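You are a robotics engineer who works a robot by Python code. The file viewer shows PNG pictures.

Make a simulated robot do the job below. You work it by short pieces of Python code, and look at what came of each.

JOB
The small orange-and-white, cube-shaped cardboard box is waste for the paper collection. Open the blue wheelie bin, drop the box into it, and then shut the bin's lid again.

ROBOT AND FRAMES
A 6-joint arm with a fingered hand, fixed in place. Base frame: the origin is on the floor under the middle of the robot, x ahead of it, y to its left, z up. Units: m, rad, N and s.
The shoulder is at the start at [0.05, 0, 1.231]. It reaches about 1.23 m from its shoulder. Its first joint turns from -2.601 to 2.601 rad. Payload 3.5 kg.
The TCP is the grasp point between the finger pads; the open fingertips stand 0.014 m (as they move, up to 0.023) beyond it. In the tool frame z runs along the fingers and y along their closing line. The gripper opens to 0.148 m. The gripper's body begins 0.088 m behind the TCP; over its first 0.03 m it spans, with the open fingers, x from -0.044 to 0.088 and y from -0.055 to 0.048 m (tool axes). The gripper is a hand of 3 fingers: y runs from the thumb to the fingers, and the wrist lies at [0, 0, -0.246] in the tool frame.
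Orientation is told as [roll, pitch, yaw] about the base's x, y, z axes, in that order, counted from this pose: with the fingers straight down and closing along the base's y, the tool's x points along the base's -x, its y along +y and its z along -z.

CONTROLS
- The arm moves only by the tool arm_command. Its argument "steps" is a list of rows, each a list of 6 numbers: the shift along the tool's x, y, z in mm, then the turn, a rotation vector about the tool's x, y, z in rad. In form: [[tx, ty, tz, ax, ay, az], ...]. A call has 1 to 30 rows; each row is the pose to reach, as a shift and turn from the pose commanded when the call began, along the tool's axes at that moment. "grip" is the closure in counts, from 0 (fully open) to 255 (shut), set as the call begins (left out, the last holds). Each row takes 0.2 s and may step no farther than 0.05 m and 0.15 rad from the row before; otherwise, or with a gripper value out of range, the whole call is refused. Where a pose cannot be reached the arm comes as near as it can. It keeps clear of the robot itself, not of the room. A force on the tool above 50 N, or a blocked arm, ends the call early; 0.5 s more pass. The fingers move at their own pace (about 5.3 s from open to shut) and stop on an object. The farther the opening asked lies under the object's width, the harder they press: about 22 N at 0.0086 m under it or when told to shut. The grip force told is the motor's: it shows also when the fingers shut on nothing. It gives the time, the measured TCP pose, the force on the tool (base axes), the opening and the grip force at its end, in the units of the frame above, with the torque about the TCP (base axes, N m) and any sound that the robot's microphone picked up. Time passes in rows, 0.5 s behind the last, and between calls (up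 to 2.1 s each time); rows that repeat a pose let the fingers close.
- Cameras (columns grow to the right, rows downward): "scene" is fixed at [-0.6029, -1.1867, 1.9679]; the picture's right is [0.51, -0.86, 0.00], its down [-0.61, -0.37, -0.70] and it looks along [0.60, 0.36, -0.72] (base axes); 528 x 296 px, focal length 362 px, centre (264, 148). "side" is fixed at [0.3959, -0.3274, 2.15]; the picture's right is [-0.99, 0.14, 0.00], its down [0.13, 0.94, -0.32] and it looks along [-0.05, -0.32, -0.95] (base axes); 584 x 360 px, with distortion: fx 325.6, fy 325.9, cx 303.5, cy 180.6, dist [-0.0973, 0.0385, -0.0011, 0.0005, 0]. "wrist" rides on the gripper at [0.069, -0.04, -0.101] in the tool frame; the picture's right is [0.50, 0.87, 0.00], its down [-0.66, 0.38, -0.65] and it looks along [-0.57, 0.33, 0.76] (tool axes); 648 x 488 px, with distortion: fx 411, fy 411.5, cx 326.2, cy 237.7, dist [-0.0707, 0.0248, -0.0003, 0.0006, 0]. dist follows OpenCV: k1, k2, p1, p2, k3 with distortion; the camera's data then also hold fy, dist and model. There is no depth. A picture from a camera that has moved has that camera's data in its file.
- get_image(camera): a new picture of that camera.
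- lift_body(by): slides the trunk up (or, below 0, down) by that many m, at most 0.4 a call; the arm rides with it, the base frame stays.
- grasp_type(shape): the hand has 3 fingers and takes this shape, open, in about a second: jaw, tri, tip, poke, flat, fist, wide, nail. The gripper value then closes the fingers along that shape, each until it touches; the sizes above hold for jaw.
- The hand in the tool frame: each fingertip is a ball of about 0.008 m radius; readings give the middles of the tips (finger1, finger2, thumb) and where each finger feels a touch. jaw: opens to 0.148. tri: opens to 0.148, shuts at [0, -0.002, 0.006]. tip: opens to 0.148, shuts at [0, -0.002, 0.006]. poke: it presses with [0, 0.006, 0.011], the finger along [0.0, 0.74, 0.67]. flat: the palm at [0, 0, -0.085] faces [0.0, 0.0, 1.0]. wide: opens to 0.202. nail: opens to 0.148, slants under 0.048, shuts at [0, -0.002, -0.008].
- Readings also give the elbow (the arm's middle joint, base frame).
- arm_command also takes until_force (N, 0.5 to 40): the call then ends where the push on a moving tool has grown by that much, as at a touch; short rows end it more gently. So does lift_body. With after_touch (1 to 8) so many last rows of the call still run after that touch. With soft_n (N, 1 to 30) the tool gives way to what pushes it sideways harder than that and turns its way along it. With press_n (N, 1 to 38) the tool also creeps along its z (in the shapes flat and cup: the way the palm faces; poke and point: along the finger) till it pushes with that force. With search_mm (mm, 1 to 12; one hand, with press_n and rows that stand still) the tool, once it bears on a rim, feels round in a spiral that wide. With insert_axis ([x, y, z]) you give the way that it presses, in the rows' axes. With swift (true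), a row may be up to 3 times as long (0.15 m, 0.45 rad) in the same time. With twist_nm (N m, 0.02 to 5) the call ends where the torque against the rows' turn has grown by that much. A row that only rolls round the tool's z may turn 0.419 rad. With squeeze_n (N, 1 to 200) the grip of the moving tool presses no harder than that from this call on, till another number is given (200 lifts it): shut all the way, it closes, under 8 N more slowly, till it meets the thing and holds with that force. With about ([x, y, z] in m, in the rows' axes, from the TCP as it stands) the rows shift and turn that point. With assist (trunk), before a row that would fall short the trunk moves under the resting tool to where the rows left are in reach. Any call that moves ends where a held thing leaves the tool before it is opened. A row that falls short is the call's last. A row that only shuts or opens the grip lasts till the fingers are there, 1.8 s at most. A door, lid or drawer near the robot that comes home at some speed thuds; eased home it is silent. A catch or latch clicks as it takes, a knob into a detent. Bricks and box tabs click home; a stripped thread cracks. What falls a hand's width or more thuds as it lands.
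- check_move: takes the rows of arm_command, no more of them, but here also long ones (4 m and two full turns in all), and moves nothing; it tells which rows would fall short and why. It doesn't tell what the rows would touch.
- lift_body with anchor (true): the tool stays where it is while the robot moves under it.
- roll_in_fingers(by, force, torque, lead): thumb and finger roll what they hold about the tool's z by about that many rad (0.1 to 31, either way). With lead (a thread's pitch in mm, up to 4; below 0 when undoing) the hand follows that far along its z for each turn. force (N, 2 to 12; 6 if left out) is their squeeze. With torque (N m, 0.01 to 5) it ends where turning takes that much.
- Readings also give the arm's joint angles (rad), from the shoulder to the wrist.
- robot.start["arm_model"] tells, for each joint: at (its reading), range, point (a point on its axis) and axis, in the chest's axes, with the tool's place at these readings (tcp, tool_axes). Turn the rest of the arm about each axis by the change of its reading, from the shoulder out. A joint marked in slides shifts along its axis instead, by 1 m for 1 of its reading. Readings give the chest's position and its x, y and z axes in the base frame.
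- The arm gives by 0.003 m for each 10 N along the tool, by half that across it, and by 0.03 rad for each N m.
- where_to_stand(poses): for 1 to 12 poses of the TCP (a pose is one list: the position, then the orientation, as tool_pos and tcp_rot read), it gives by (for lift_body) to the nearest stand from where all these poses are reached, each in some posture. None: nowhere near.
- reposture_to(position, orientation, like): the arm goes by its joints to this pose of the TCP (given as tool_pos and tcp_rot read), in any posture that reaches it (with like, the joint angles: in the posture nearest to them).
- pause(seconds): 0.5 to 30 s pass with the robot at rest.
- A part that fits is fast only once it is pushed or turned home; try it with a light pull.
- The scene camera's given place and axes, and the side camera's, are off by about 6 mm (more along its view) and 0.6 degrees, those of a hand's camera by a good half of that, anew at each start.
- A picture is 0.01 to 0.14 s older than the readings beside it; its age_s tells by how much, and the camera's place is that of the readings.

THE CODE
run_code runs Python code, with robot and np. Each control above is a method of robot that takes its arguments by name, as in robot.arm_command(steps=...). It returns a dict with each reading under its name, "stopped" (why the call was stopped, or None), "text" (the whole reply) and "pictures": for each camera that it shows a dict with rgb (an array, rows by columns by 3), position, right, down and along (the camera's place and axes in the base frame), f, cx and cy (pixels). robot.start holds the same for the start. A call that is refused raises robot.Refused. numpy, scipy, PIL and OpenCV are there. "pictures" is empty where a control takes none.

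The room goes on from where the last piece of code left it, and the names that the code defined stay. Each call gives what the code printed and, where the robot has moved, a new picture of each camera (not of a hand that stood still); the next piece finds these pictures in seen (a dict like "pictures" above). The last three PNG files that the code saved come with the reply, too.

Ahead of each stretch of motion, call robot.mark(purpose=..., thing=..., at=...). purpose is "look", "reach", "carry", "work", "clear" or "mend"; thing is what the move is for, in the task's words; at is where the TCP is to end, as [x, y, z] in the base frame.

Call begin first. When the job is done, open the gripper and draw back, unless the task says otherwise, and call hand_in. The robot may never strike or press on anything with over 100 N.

Request:
begin()

```text
The code runs in /workdir/runs/start0.
time_s: 0.0
tool_pos: [0.8729, -0.1377, 0.9858]
tcp_rot: [-0.003, 0.001, 0.0]
wrist_force: [-0.1, 0.4, 0.3]
torque: [0.02, 0.02, -0.01]
opening: 0.1476
grip_force: 0.1
shape: jaw
fingertips: [[0.0709, 0.0414, 0.006], [-0.0719, 0.0413, 0.006], [0.0002, -0.0829, 0.0066]]
joint angles: [0.166, 0.0, 0.192, 0.202, -0.002, -1.571, -1.737]
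elbow: [0.7729, -0.1214, 1.233]
trunk travel left (down, up): [-0.746, 0.224]
chest position: [0.0003, 0.0002, 1.2317]
chest axes: [[1.0, 0.0, 0.0], [0.0, 1.0, 0.0], [0.0, 0.0, 1.0]]
at 0 s; pictures: scene, wrist, side
```

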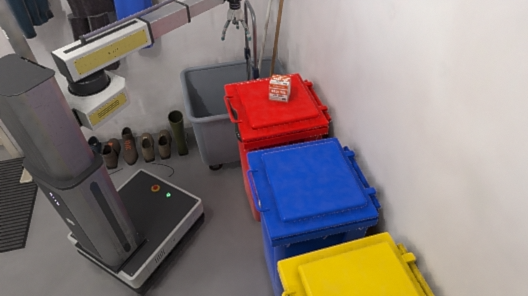

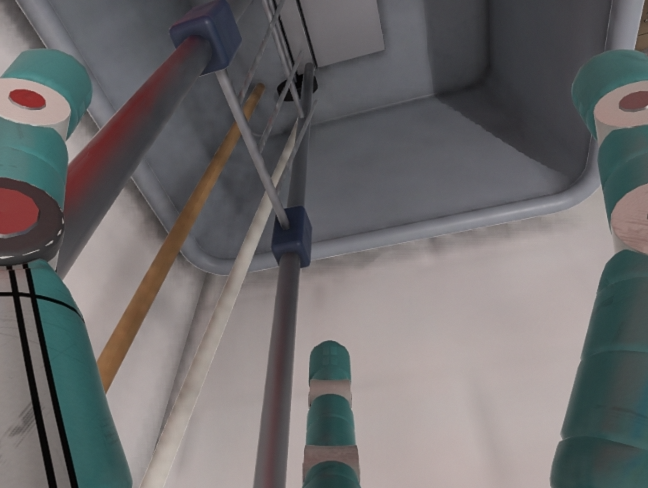

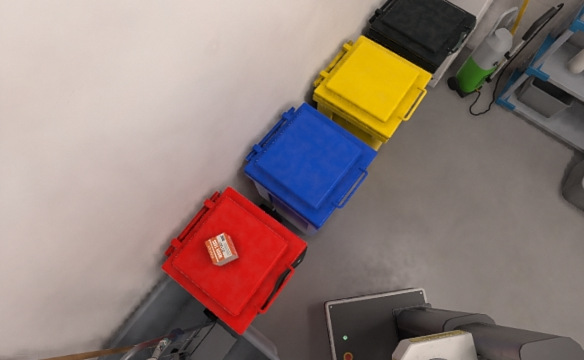

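```python
import cv2, json
from PIL import Image
print(robot.start.keys())
print(robot.start['arm_model'])
print(robot.start['text'])
for k,v in robot.start['pictures'].items():
    print(k,{a:b for a,b in v.items() if a!='rgb'})
P0=robot.start['pictures']
def crop(p,box,s,fn):
    im=Image.fromarray(p['rgb'] if isinstance(p,dict) else p).crop(box); im=im.resize((im.width*s,im.height*s),Image.BICUBIC); im.save(fn)
crop(P0['side'],(150,80,400,350),4,'a.png')
crop(P0['scene'],(190,50,430,290),5,'b.png')
```

```text
dict_keys(['stopped', 'text', 'time_s', 'tool_pos', 'tcp_rot', 'wrist_force', 'torque', 'opening', 'grip_force', 'shape', 'fingertips', 'joint angles', 'elbow', 'trunk travel left (down, up)', 'chest position', 'chest axes', 'pictures', 'arm_model'])
{'at': [0.16528, 0.0, 0.19181, 0.20176, -0.00122, -1.57027, -1.73573], 'range': [[-2.56563, 2.56563], [0.0, 0.0], [0.0, 0.27925], [0.0, 0.27925], [-2.86234, 2.86234], [-2.00713, 2.00713], [-3.00197, 3.00197]], 'point': [[0.05, 0.0, -0.1099], [0.05, 0.0, 0.0001], [0.5548, -0.0842, 0.0001], [0.7735, -0.1207, 0.0001], [0.7735, -0.1207, 0.0001], [0.8721, -0.1371, 0.0001], [0.8722, -0.1372, -0.0649]], 'axis': [[0.0, 0.0, -1.0], [0.0, 0.0, 0.0], [0.9864, -0.1645, 0.0], [0.9864, -0.1645, 0.0], [0.9864, -0.1645, 0.0], [-0.1645, -0.9864, 0.0012], [0.0004, -0.0013, -1.0]], 'slides': [False, False, True, True, False, False, False], 'tcp': [0.8722, -0.1375, -0.2456], 'tool_axes': [[-1.0, 0.0002, -0.0004], [0.0002, 1.0, -0.0013], [0.0004, -0.0013, -1.0]]}
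time_s: 0.0
tool_pos: [0.8729, -0.1377, 0.9858]
tcp_rot: [-0.003, 0.001, 0.0]
wrist_force: [-0.1, 0.4, 0.3]
torque: [0.02, 0.02, -0.01]
opening: 0.1476
grip_force: 0.1
shape: jaw
fingertips: [[0.0709, 0.0414, 0.006], [-0.0719, 0.0413, 0.006], [0.0002, -0.0829, 0.0066]]
joint angles: [0.166, 0.0, 0.192, 0.202, -0.002, -1.571, -1.737]
elbow: [0.7729, -0.1214, 1.233]
trunk travel left (down, up): [-0.746, 0.224]
chest position: [0.0003, 0.0002, 1.2317]
chest axes: [[1.0, 0.0, 0.0], [0.0, 1.0, 0.0], [0.0, 0.0, 1.0]]
scene {'position': array([-0.6029, -1.1867,  1.9679]), 'right': array([ 0.5131, -0.8583,  0.    ]), 'down': array([-0.6139, -0.367 , -0.6989]), 'along': array([ 0.5999,  0.3586, -0.7152]), 'f': 362.2, 'cx': 264.0, 'cy': 148.0, 'age_s': 0.052}
wrist {'position': array([ 0.8039, -0.1779,  1.0865]), 'right': array([-0.5001,  0.8659, -0.0014]), 'down': array([0.6549, 0.3794, 0.6536]), 'along': array([ 0.5666,  0.326 , -0.7568]), 'f': 411.0, 'cx': 326.2, 'cy': 237.7, 'fy': 411.5, 'dist': array([-0.0707,  0.0248, -0.0003,  0.0006,  0.    ]), 'model': 'radial', 'age_s': 0.055}
side {'position': array([ 0.3959, -0.3274,  2.15  ]), 'right': array([-0.9902,  0.1399,  0.    ]), 'down': array([ 0.1324,  0.9368, -0.3238]), 'along': array([-0.0453, -0.3206, -0.9461]), 'f': 325.6, 'cx': 303.5, 'cy': 180.6, 'fy': 325.9, 'dist': array([-0.0973,  0.0385, -0.0011,  0.0005,  0.    ]), 'model': 'radial', 'age_s': 0.1}
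at 0 s; pictures: a.png, b.png
```

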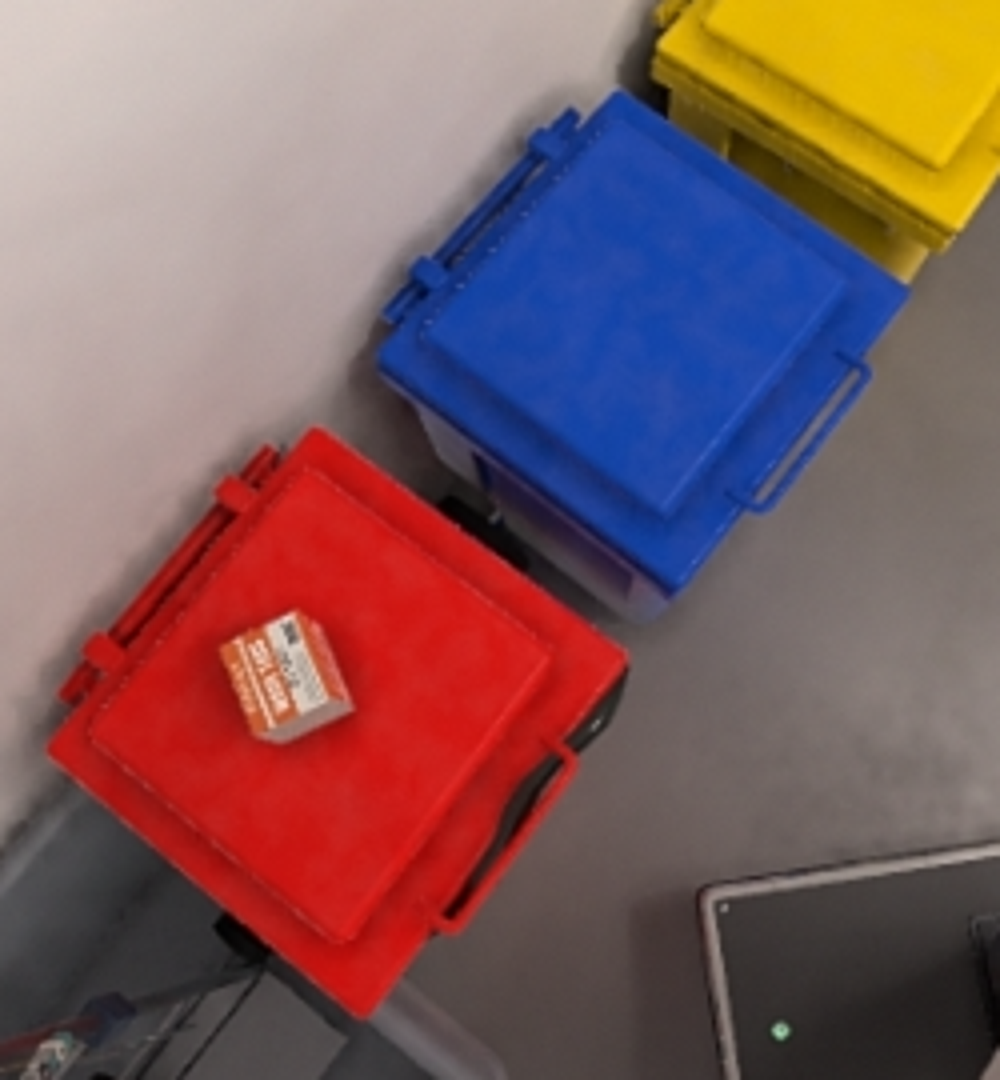

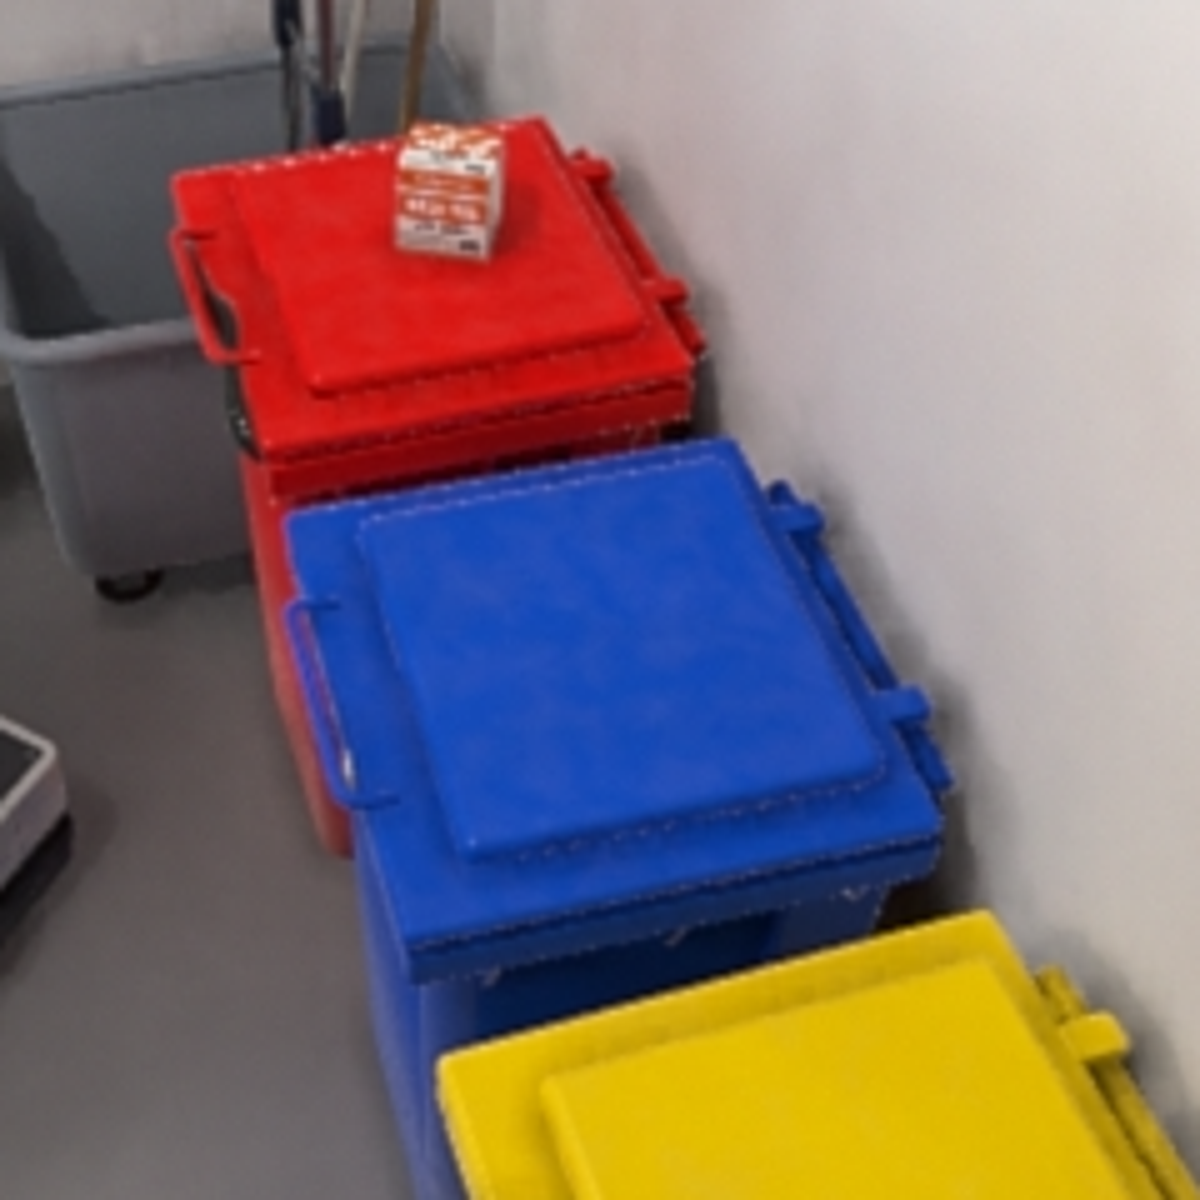

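```python
np.set_printoptions(precision=4,suppress=True,linewidth=150)
def ray(p,u,v):
    K=np.array([[p['f'],0,p['cx']],[0,p.get('fy',p['f']),p['cy']],[0,0,1]])
    x,y=cv2.undistortPoints(np.array([[[u,v]]],float),K,np.array(p.get('dist',np.zeros(5)),float))[0,0]
    d=x*p['right']+y*p['down']+p['along']; return np.array(p['position']),d/np.linalg.norm(d)
def proj(p,X):
    X=np.atleast_2d(np.array(X,float)); R=np.array([p['right'],p['down'],p['along']])
    K=np.array([[p['f'],0,p['cx']],[0,p.get('fy',p['f']),p['cy']],[0,0,1]])
    return cv2.projectPoints((X-p['position'])@R.T,np.zeros(3),np.zeros(3),K,np.array(p.get('dist',np.zeros(5)),float))[0][:,0]
def tri(rs):
    A=sum(np.eye(3)-np.outer(d,d) for o,d in rs); b=sum((np.eye(3)-np.outer(d,d))@o for o,d in rs)
    X=np.linalg.solve(A,b); return X,max(np.linalg.norm(np.cross(X-o,d)) for o,d in rs)
def onz(p,u,v,z):
    o,d=ray(p,u,v); return o+d*(z-o[2])/d[2]
sd=lambda x,y:(150+x/4-.5,80+y/4-.5); sc=lambda x,y:(190+x/5-.5,50+y/5-.5)
pts={'A':((677,592),(285,513)),'B':((908,290),(408,945)),'C':((617,90),(942,825)),'D':((378,352),(732,437)),
'h1':((758,508),(291,608)),'h2':((868,372),(345,803)),'hi1':((428,273),(805,518)),'hi2':((545,143),(908,703)),
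'hb1':((730,494),(338,603)),'hb2':((838,354),(397,798)),
'in_A':((665,508),(362,523)),'in_B':((845,275),(468,848)),
'rA':((362,1018),(173,177)),'rB':((628,655),(265,452)),'rC':((316,427),(692,368)),'rD':((47,748),(541,117)),
'bx1':((297,611),(403,150)),'bx2':((220,648),(497,155)),'bx3':((254,736),(503,130)),'bx4':((331,699),(413,125))}
T={}
for k,(a,b) in pts.items():
    T[k],e=tri([ray(P0['side'],*sd(*a)),ray(P0['scene'],*sc(*b))]); print(k,T[k],round(e,4))
def avg(cam,n=8):
    ps=[robot.get_image(camera=cam)['pictures'][cam] for _ in range(n)]
    p=dict(ps[-1]); p['rgb']=np.mean([q['rgb'] for q in ps],0).round().astype(np.uint8); return p
S0=avg('side');C0=avg('scene')
crop(S0,(195,222,250,277),16,'a.png')
crop(C0,(255,62,305,112),16,'b.png')
crop(C0,(0,0,528,296),3,'c.png')
```

```text
A [ 0.2969 -0.5635  0.8256] 0.0032
B [-0.0118 -0.8651  0.8185] 0.002
C [ 0.2757 -1.1595  0.8278] 0.0023
D [ 0.5774 -0.8641  0.8358] 0.0047
h1 [ 0.1998 -0.6347  0.8386] 0.0051
h2 [ 0.0577 -0.7696  0.8367] 0.0016
hi1 [ 0.5173 -0.9549  0.8314] 0.0014
hi2 [ 0.3686 -1.0991  0.8321] 0.0015
hb1 [ 0.2275 -0.6586  0.8306] 0.0014
hb2 [ 0.085  -0.7977  0.83  ] 0.0006
in_A [ 0.297  -0.6439  0.8571] 0.0048
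in_B [ 0.0623 -0.875   0.8544] 0.005
rA [ 0.6516 -0.1977  0.8275] 0.0067
rB [ 0.355  -0.5061  0.8228] 0.0046
rC [ 0.6524 -0.7918  0.828 ] 0.0036
rD [ 0.9424 -0.4866  0.8364] 0.0074
bx1 [ 0.6195 -0.5309  1.0155] 0.0388
bx2 [ 0.7317 -0.5431  0.9351] 0.0112
bx3 [ 0.7358 -0.4964  0.9305] 0.0356
bx4 [ 0.6291 -0.4869  1.0037] 0.0063
at 0 s; pictures: a.png, b.png, c.png
```

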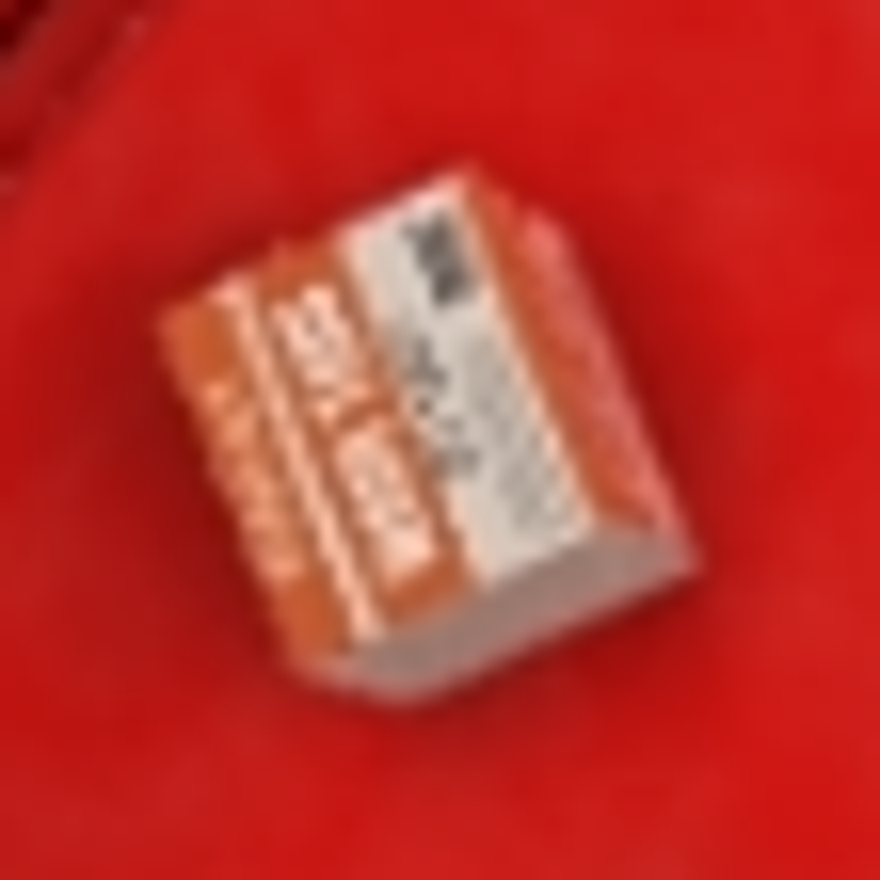

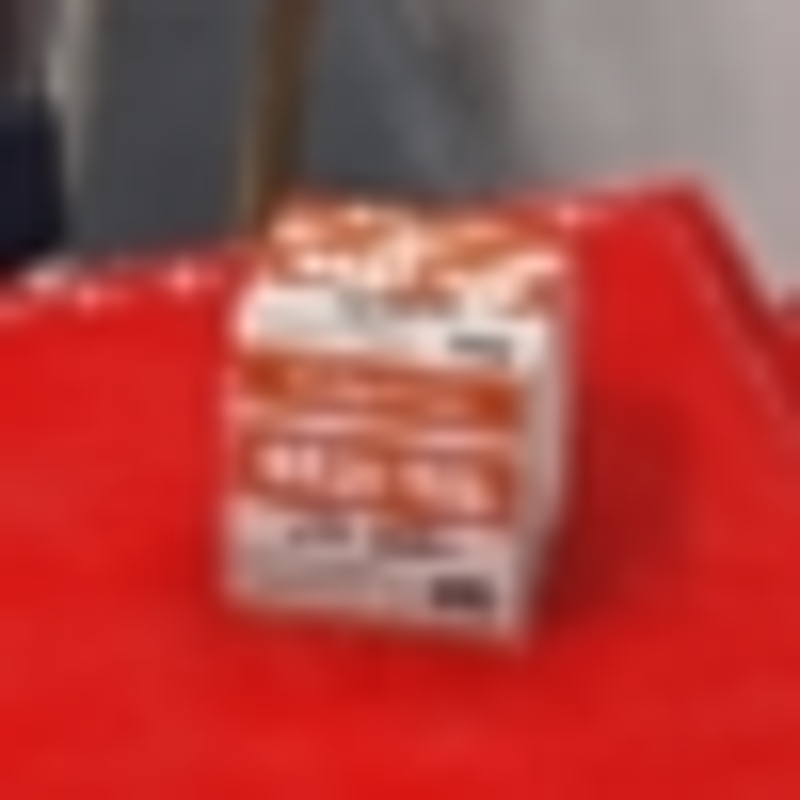

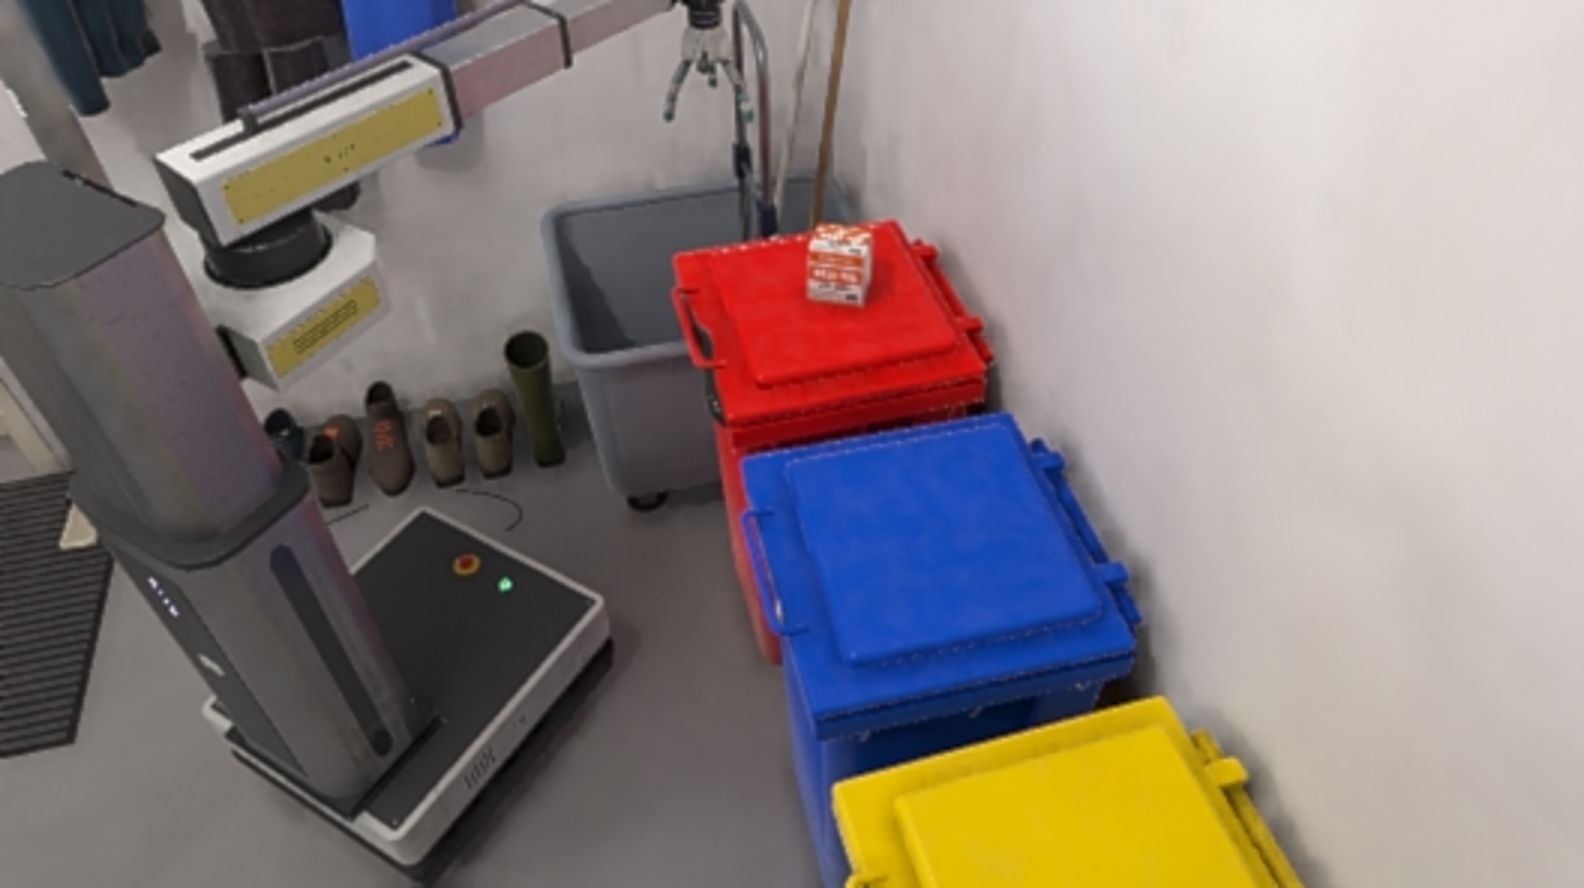

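```python
def cropg(p,box,s,fn,g=1.0,ch=None):
    a=p['rgb'].astype(float)/255
    if ch is not None: a=np.repeat(a[...,ch:ch+1],3,2)
    a=(np.clip(a,0,1)**g*255).astype(np.uint8); crop(a,box,s,fn)
cropg(S0,(305,140,385,235),11,'a.png',0.7)
cropg(C0,(235,145,295,255),10,'b.png',0.7)
cropg(S0,(0,0,584,360),3,'c.png',0.7)
for st in ([[0,0,-100,0,0,0]],[[0,0,100,0,0,0]],[[0,0,-30,0,0,0]],[[300,0,400,0,0,0]],[[0,0,-300,0,0,0]]):
    print(st,robot.check_move(steps=st)['text'])
```

```text
[[0, 0, -100, 0, 0, 0]] would fall short: row 1 (row 1: the arm can't take that pose from this posture; short by 0.1 m and 0.0 rad; the last pose is in reach with the trunk moved by 0.1 m; with assist the robot looks for a place from which the rows are in reach)
fingertips at the last pose, as now bent (base frame): [[0.801, -0.096, 1.079], [0.943, -0.096, 1.079], [0.872, -0.219, 1.08]]
[[0, 0, 100, 0, 0, 0]] would fall short: row 1 (row 1: the arm can't take that pose from this posture; short by 0.1 m and 0.0 rad; the last pose is in reach with the trunk moved by -0.1 m; with assist the robot looks for a place from which the rows are in reach)
fingertips at the last pose, as now bent (base frame): [[0.801, -0.097, 0.879], [0.943, -0.097, 0.879], [0.872, -0.22, 0.88]]
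[[0, 0, -30, 0, 0, 0]] would fall short: row 1 (row 1: the arm can't take that pose from this posture; short by 0.03 m and 0.0 rad; no clear posture reaches the last pose from here; with assist the robot looks for a place from which the rows are in reach)
fingertips at the last pose, as now bent (base frame): [[0.801, -0.096, 1.009], [0.943, -0.096, 1.009], [0.872, -0.219, 1.01]]
[[300, 0, 400, 0, 0, 0]] would fall short: row 1 (row 1: the arm can't take that pose from this posture; short by 0.499 m and 0.0 rad; the last pose is in reach with the trunk moved by -0.4 m; with assist the robot looks for a place from which the rows are in reach)
fingertips at the last pose, as now bent (base frame): [[0.501, -0.097, 0.579], [0.643, -0.097, 0.579], [0.572, -0.22, 0.579]]
[[0, 0, -300, 0, 0, 0]] would fall short: row 1 (row 1: the arm can't take that pose from this posture; short by 0.3 m and 0.0 rad; no clear posture reaches the last pose from here; with assist the robot looks for a place from which the rows are in reach)
fingertips at the last pose, as now bent (base frame): [[0.801, -0.096, 1.279], [0.943, -0.096, 1.279], [0.872, -0.219, 1.28]]
at 0 s; pictures: scene, wrist, side, a.png, b.png, c.png
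```

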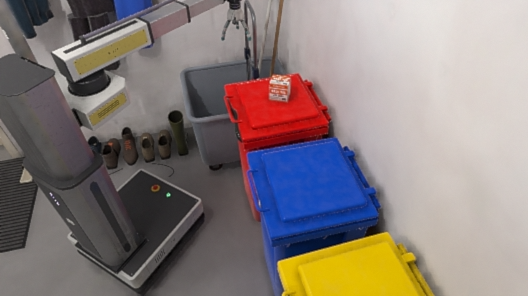

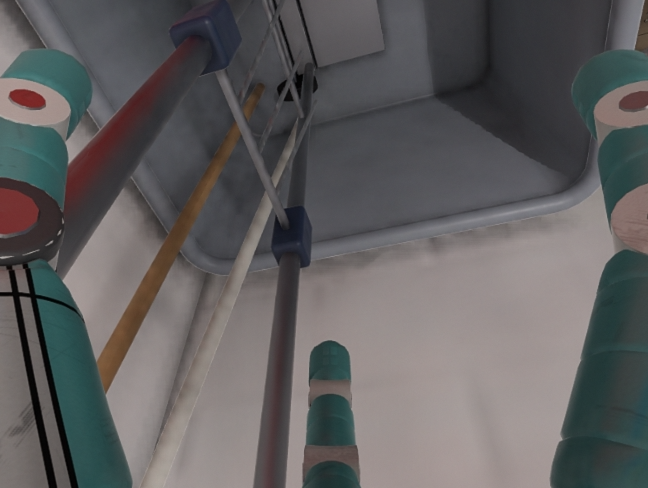

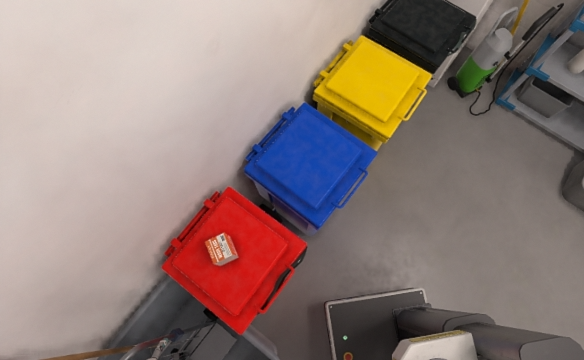

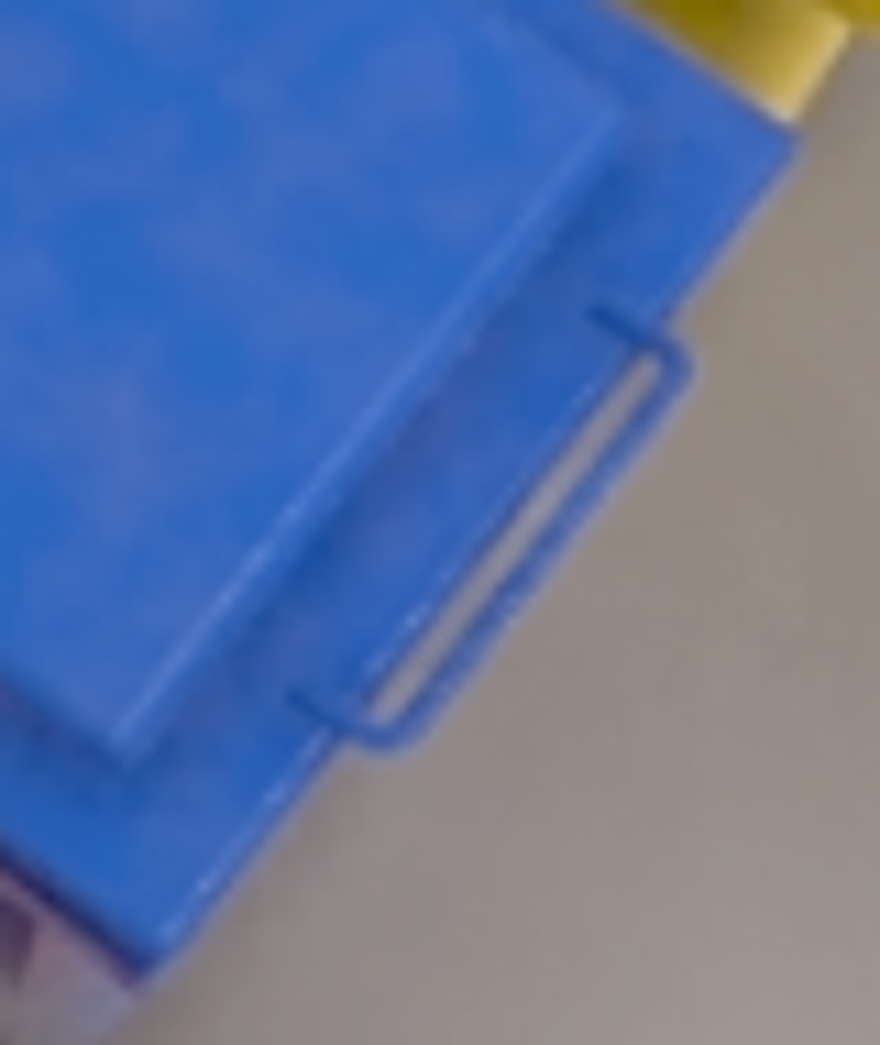

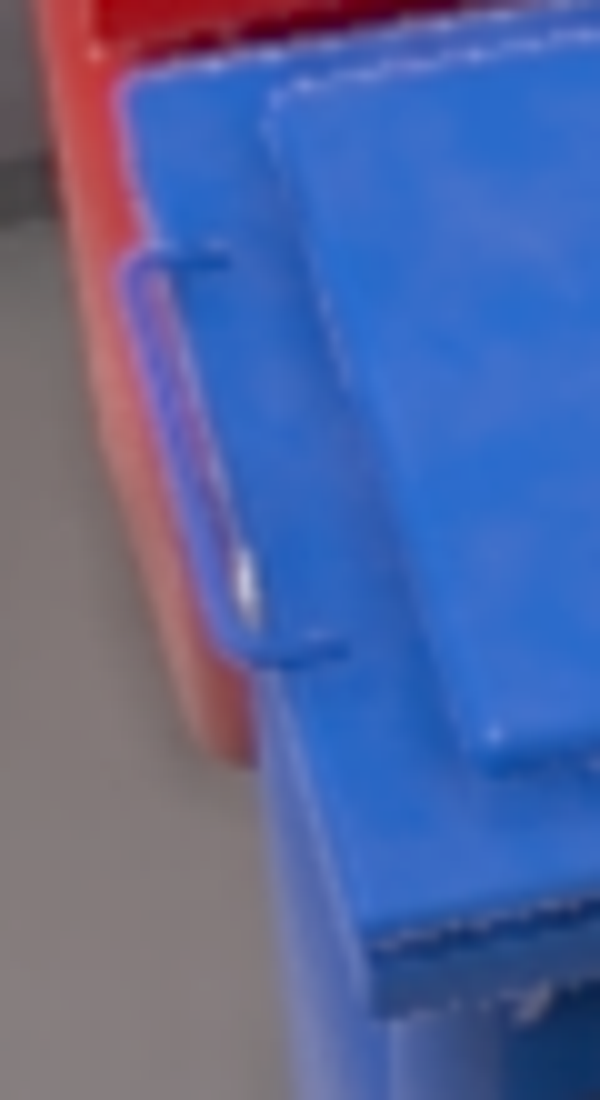

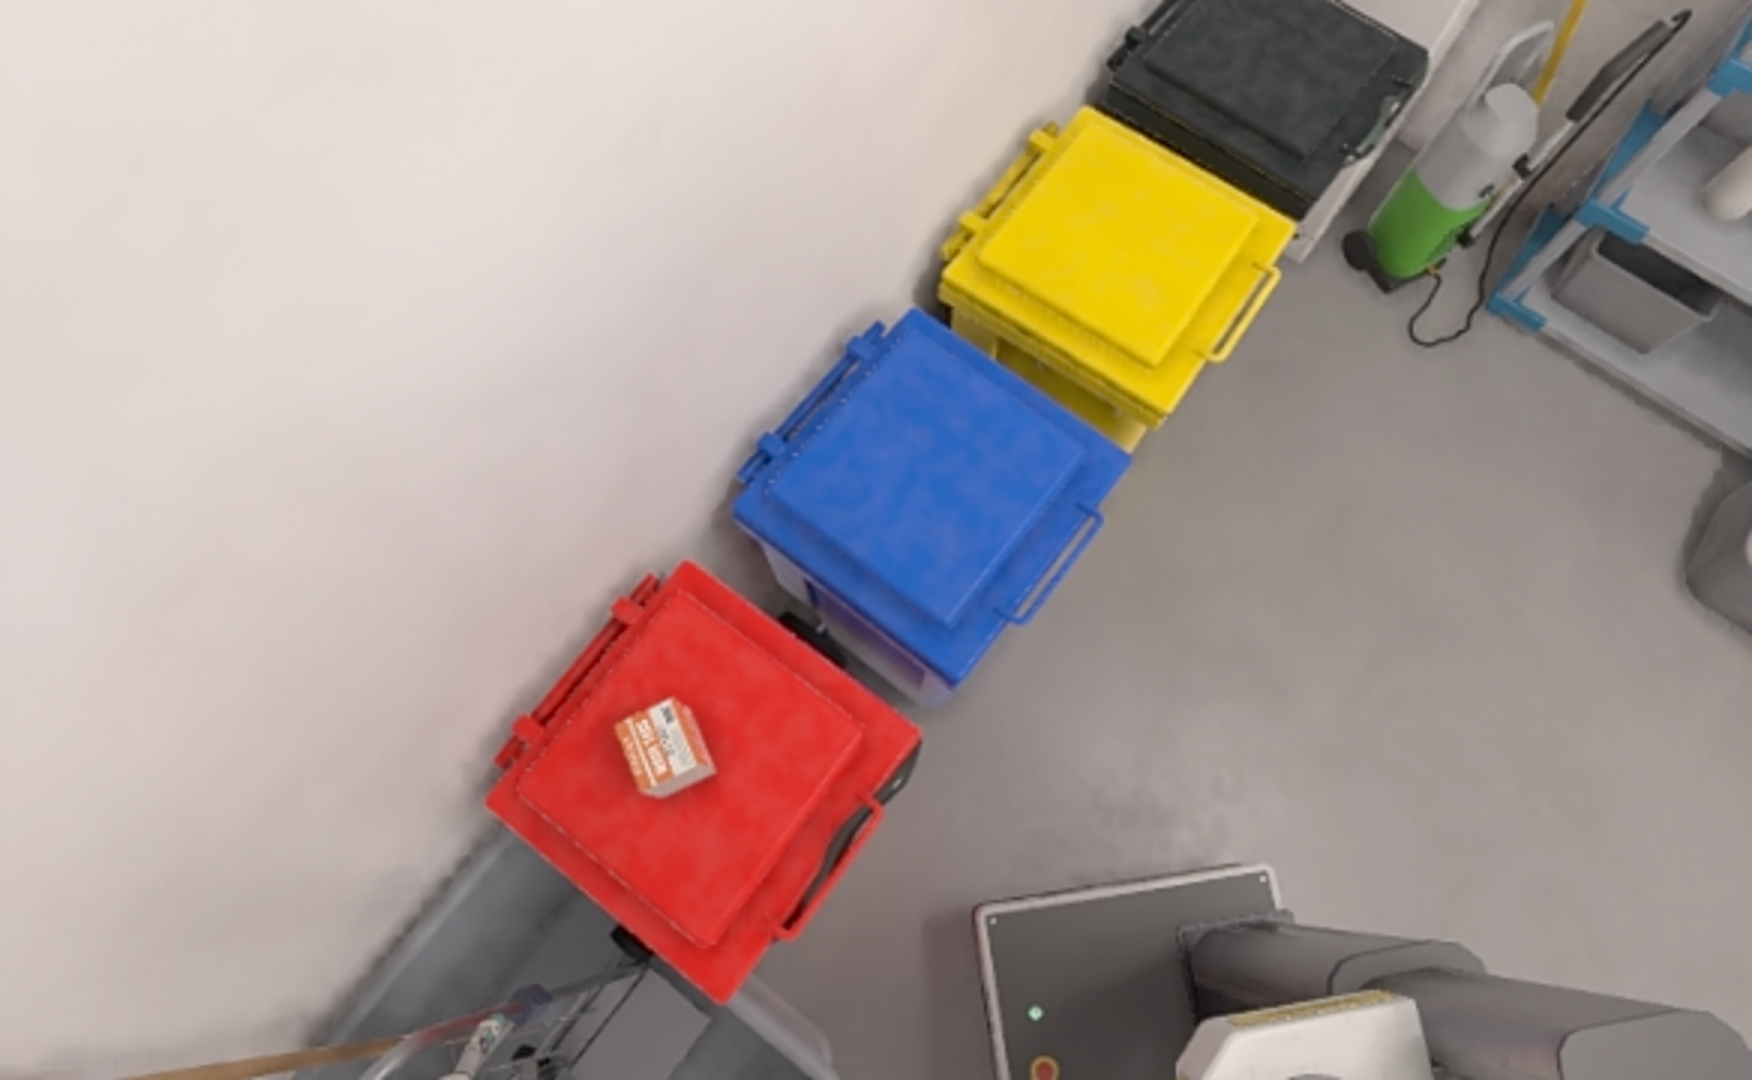

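```python
U=(T['A']-T['B']+T['D']-T['C']);U[2]=0;U/=np.linalg.norm(U);N=np.array([-U[1],U[0],0]);Z=np.array([0,0,1.])
H0=(T['hi1']+T['hi2'])/2;H0[2]=0
toB=lambda X:np.stack([(np.array(X)-H0)@N,(np.array(X)-H0)@U,np.array(X)[...,2]],-1)
frB=lambda s,w,z:H0+s*N+w*U+z*Z
print(U,N,H0)
for k in T: print(k,toB(T[k]))
print('shoulder',toB([0.05,0,1.23]),'tcp',toB(robot.start['tool_pos']))
for c in ('side','scene','wrist'): print(c,toB(P0[c]['position']))
sd2=lambda x,y:(195+x/16-.5,222+y/16-.5); sc2=lambda x,y:(255+x/16-.5,62+y/16-.5)
for k,a,b in [('t1',(462,172),(530,368)),('t2',(595,518),(232,340)),('t3',(292,672),(283,203)),('t4',(155,318),(570,222)),('b2',(700,568),(226,603)),('b1',(560,218),(527,648))]:
    T[k],e=tri([ray(S0,*sd2(*a)),ray(C0,*sc2(*b))]);print(k,T[k],e)
W0=avg('wrist')
# room corner: horizontal bearings
def h(r): o,d=r; d=d.copy(); d[2]=0; o=o.copy(); o[2]=0; return o,d/np.linalg.norm(d)
for r in [ray(W0,210,278),ray(W0,165,415),ray(C0,288,50),ray(C0,289,20),ray(S0,103,346),ray(S0,30,353)]: print(h(r))
X,e=tri([h(ray(W0,210,278)),h(ray(C0,288,50)),h(ray(S0,103,346))]);print('corner',X,toB(X),e)
for uv in [(120,325),(150,291),(240,175),(309,97)]:
    print(uv,[toB(onz(S0,*uv,z)) for z in (0,0.6)])
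def enh(p,box,s,fn):
    a=p['rgb'].astype(np.float32).mean(2); a=cv2.GaussianBlur(a,(0,0),0.8); b=cv2.GaussianBlur(a,(0,0),8); crop(np.clip(128+(a-b)*8,0,255).astype(np.uint8),box,s,fn)
enh(C0,(170,0,528,296),3,'a.png'); enh(S0,(0,0,400,360),3,'b.png'); crop(C0,(200,0,300,70),12,'c.png')
```

```text
[0.7149 0.6992 0.    ] [-0.6992  0.7149  0.    ] [ 0.443 -1.027  0.   ]
A [0.4335 0.2196 0.8256]
B [ 0.4337 -0.2119  0.8185]
C [ 0.0222 -0.2123  0.8278]
D [0.0224 0.21   0.8358]
h1 [0.4504 0.1004 0.8386]
h2 [ 0.4533 -0.0955  0.8367]
hi1 [-0.0005  0.1036  0.8314]
hi2 [ 0.0005 -0.1036  0.8321]
hb1 [0.414  0.1036 0.8306]
hb2 [ 0.4142 -0.0957  0.83  ]
in_A [0.3759 0.1635 0.8571]
in_B [ 0.3747 -0.1659  0.8544]
rA [0.447  0.729  0.8275]
rB [0.4339 0.3013 0.8228]
rC [0.0217 0.3142 0.828 ]
rD [0.0372 0.7349 0.8364]
bx1 [0.2313 0.4731 1.0155]
bx2 [0.1441 0.5447 0.9351]
bx3 [0.1745 0.5803 0.9305]
bx4 [0.2559 0.5107 1.0037]
shoulder [1.009  0.4371 1.23  ] tcp [0.3352 0.9292 0.9858]
side [0.5331 0.4555 2.15  ]
scene [ 0.6171 -0.8594  1.9679]
wrist [0.3547 0.8517 1.0865]
t1 [ 0.6564 -0.5679  0.9642] 0.004579366643244971
t2 [ 0.6313 -0.4842  0.9594] 0.0068485313285270525
t3 [ 0.7033 -0.4595  0.9568] 0.006315373964654299
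t4 [ 0.7288 -0.5431  0.9641] 0.005107049396386751
b2 [ 0.6273 -0.4834  0.8632] 0.00493534386825118
b1 [ 0.6548 -0.5734  0.8639] 0.004973809034576889
(array([ 0.8039, -0.1779,  0.    ]), array([0.9888, 0.1495, 0.    ]))
(array([ 0.8039, -0.1779,  0.    ]), array([0.9906, 0.1366, 0.    ]))
(array([-0.6029, -1.1867,  0.    ]), array([0.894 , 0.4481, 0.    ]))
(array([-0.6029, -1.1867,  0.    ]), array([0.8932, 0.4497, 0.    ]))
(array([ 0.3959, -0.3274,  0.    ]), array([0.991 , 0.1341, 0.    ]))
(array([ 0.3959, -0.3274,  0.    ]), array([0.9958, 0.0911, 0.    ]))
corner [ 1.5087 -0.1254  0.    ] [-0.1005  1.3923  0.    ] 0.05337769423922929
(120, 325) [array([-0.2455,  1.3407,  0.    ]), array([-0.0282,  1.0936,  0.6   ])]
(150, 291) [array([-0.2406,  1.0703,  0.    ]), array([-0.0247,  0.8987,  0.6   ])]
(240, 175) [array([-0.2958,  0.1126,  0.    ]), array([-0.0645,  0.2083,  0.6   ])]
(309, 97) [array([-0.2969, -0.6917,  0.    ]), array([-0.0653, -0.3715,  0.6   ])]
at 0 s; pictures: a.png, b.png, c.png
```

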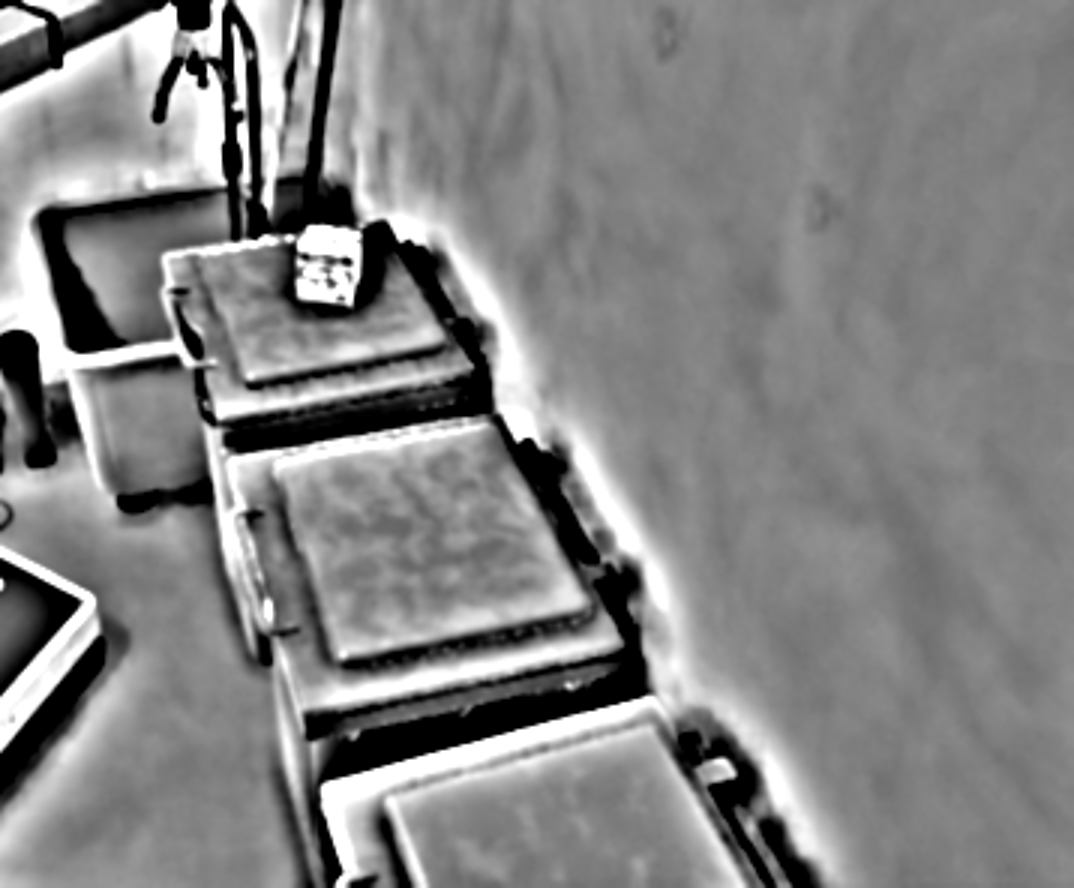

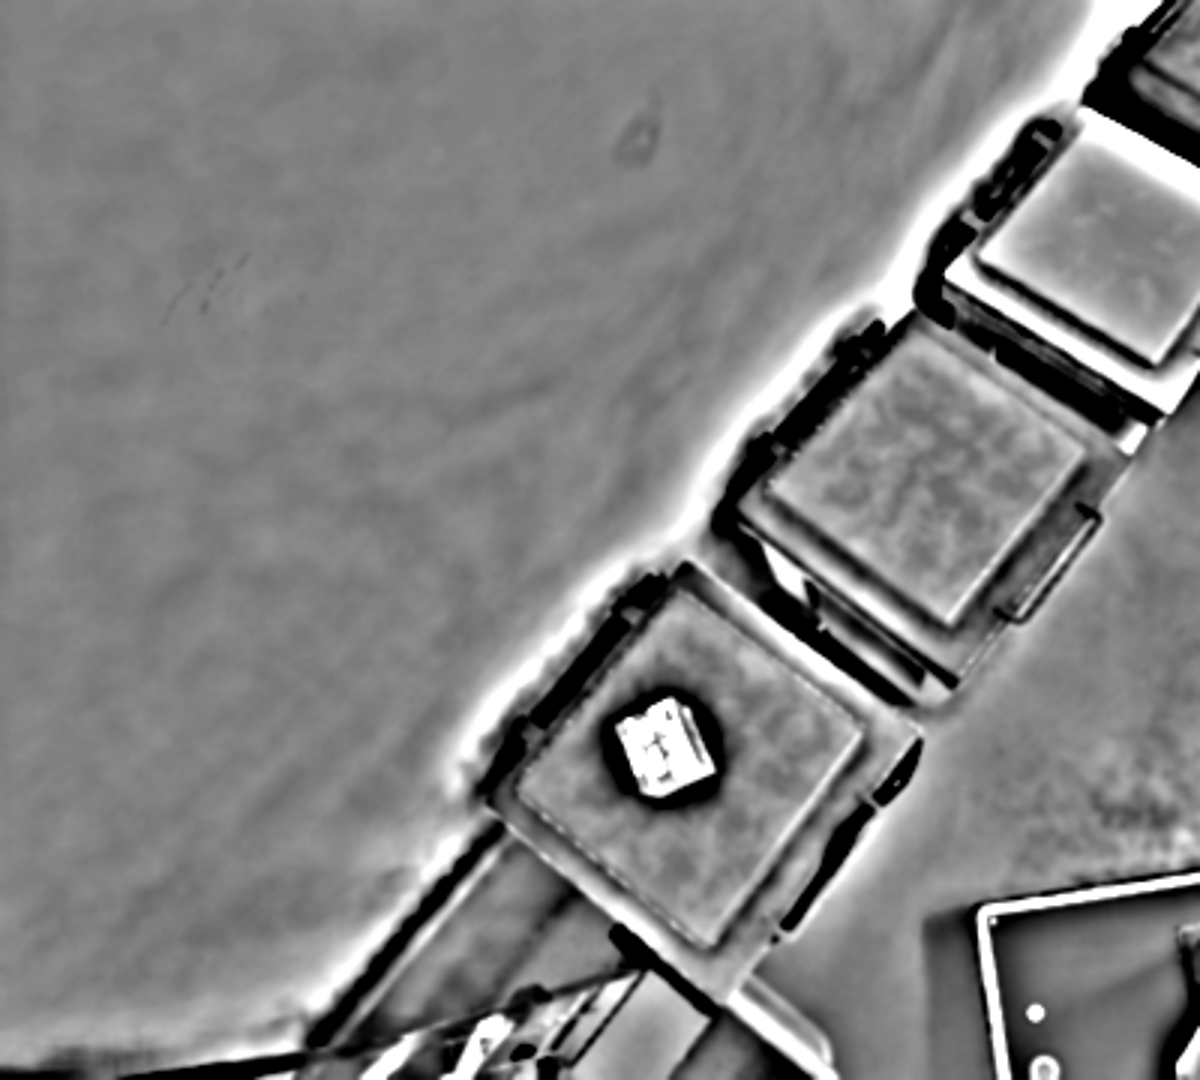

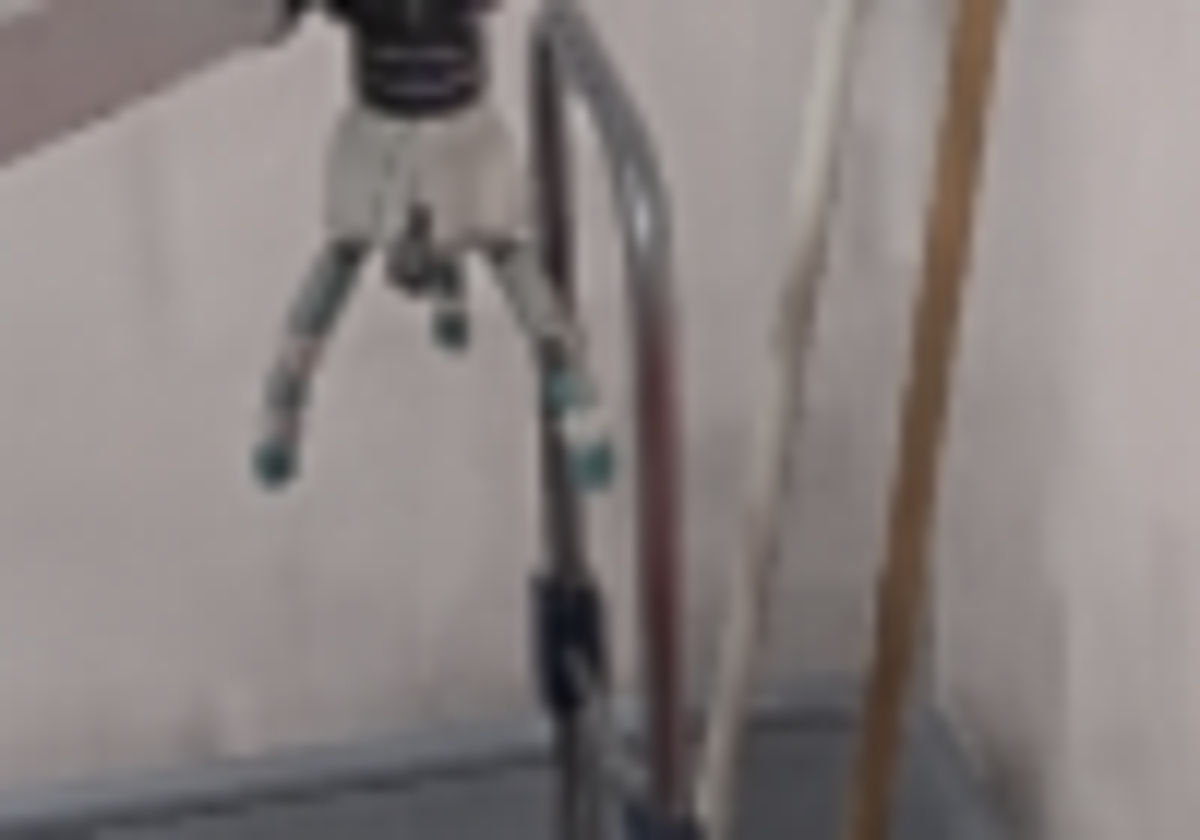

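```python
for a in [(278.3,55),(288,50)]:
    X,e=tri([h(ray(W0,210,278)),h(ray(C0,*a))]);print('corner',X,toB(X),proj(S0,[X+[0,0,.6],X+[0,0,1.0]]))
for k,a,b in [('clamp near',(205,38),(256,73)),('clamp far',(291,235),(247,53)),('tub corner',(215,272),(277,59)),('tub corner2',(590,195),(183,70))]:
    X,e=tri([ray(W0,*a),ray(C0,*b)]);print(k,X,toB(X),e,proj(S0,X))
print([m for m in dir(robot) if not m.startswith('_')])
```

```text
corner [ 1.4518 -0.08    0.    ] [-0.0283  1.3834  0.    ] [[ 72.8608 379.851 ]
 [-19.3665 418.0187]]
corner [ 1.671  -0.0468  0.    ] [-0.1579  1.5633  0.    ] [[  20.8801  396.1485]
 [-114.2814  454.8231]]
clamp near [ 0.9272 -0.2167  0.748 ] [0.2407 0.9128 0.748 ] 0.0003083130280078578 [[176.8995 336.3928]]
clamp far [ 1.0522 -0.0751  0.7736] [0.2545 1.1012 0.7736] 0.0005489830634643431 [[144.1374 380.0625]]
tub corner [ 1.4146 -0.0838  0.5324] [-0.005   1.3541  0.5324] 0.008985800834376612 [[ 91.0277 373.9377]]
tub corner2 [0.906  0.3484 0.5846] [0.6595 1.2927 0.5846] 0.00484915489983852 [[202.6869 477.4963]]
['Refused', 'start']
at 0 s; pictures: none, as the robot has not moved
```

```python
def stretch(p,box,s,fn,lo,hi):
    a=np.clip((p['rgb'].astype(float)-lo)/(hi-lo),0,1); crop((a*255).astype(np.uint8),box,s,fn)
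stretch(S0,(225,160,315,240),11,'a.png',10,150)
stretch(S0,(440,0,584,130),7,'b.png',10,230)
stretch(W0,(80,200,400,488),3,'c.png',60,200)
for s in (-0.05,-0.1,-0.15,-0.2): print(s,(proj(S0,[frB(s,0.13,0)])-[225,160]+.5)*11)
```

```text
-0.05 [[447.2952 417.3316]]
-0.1 [[386.1447 370.4163]]
-0.15 [[325.6148 323.9278]]
-0.2 [[265.7113 277.8722]]
at 0 s; pictures: a.png, b.png, c.png
```

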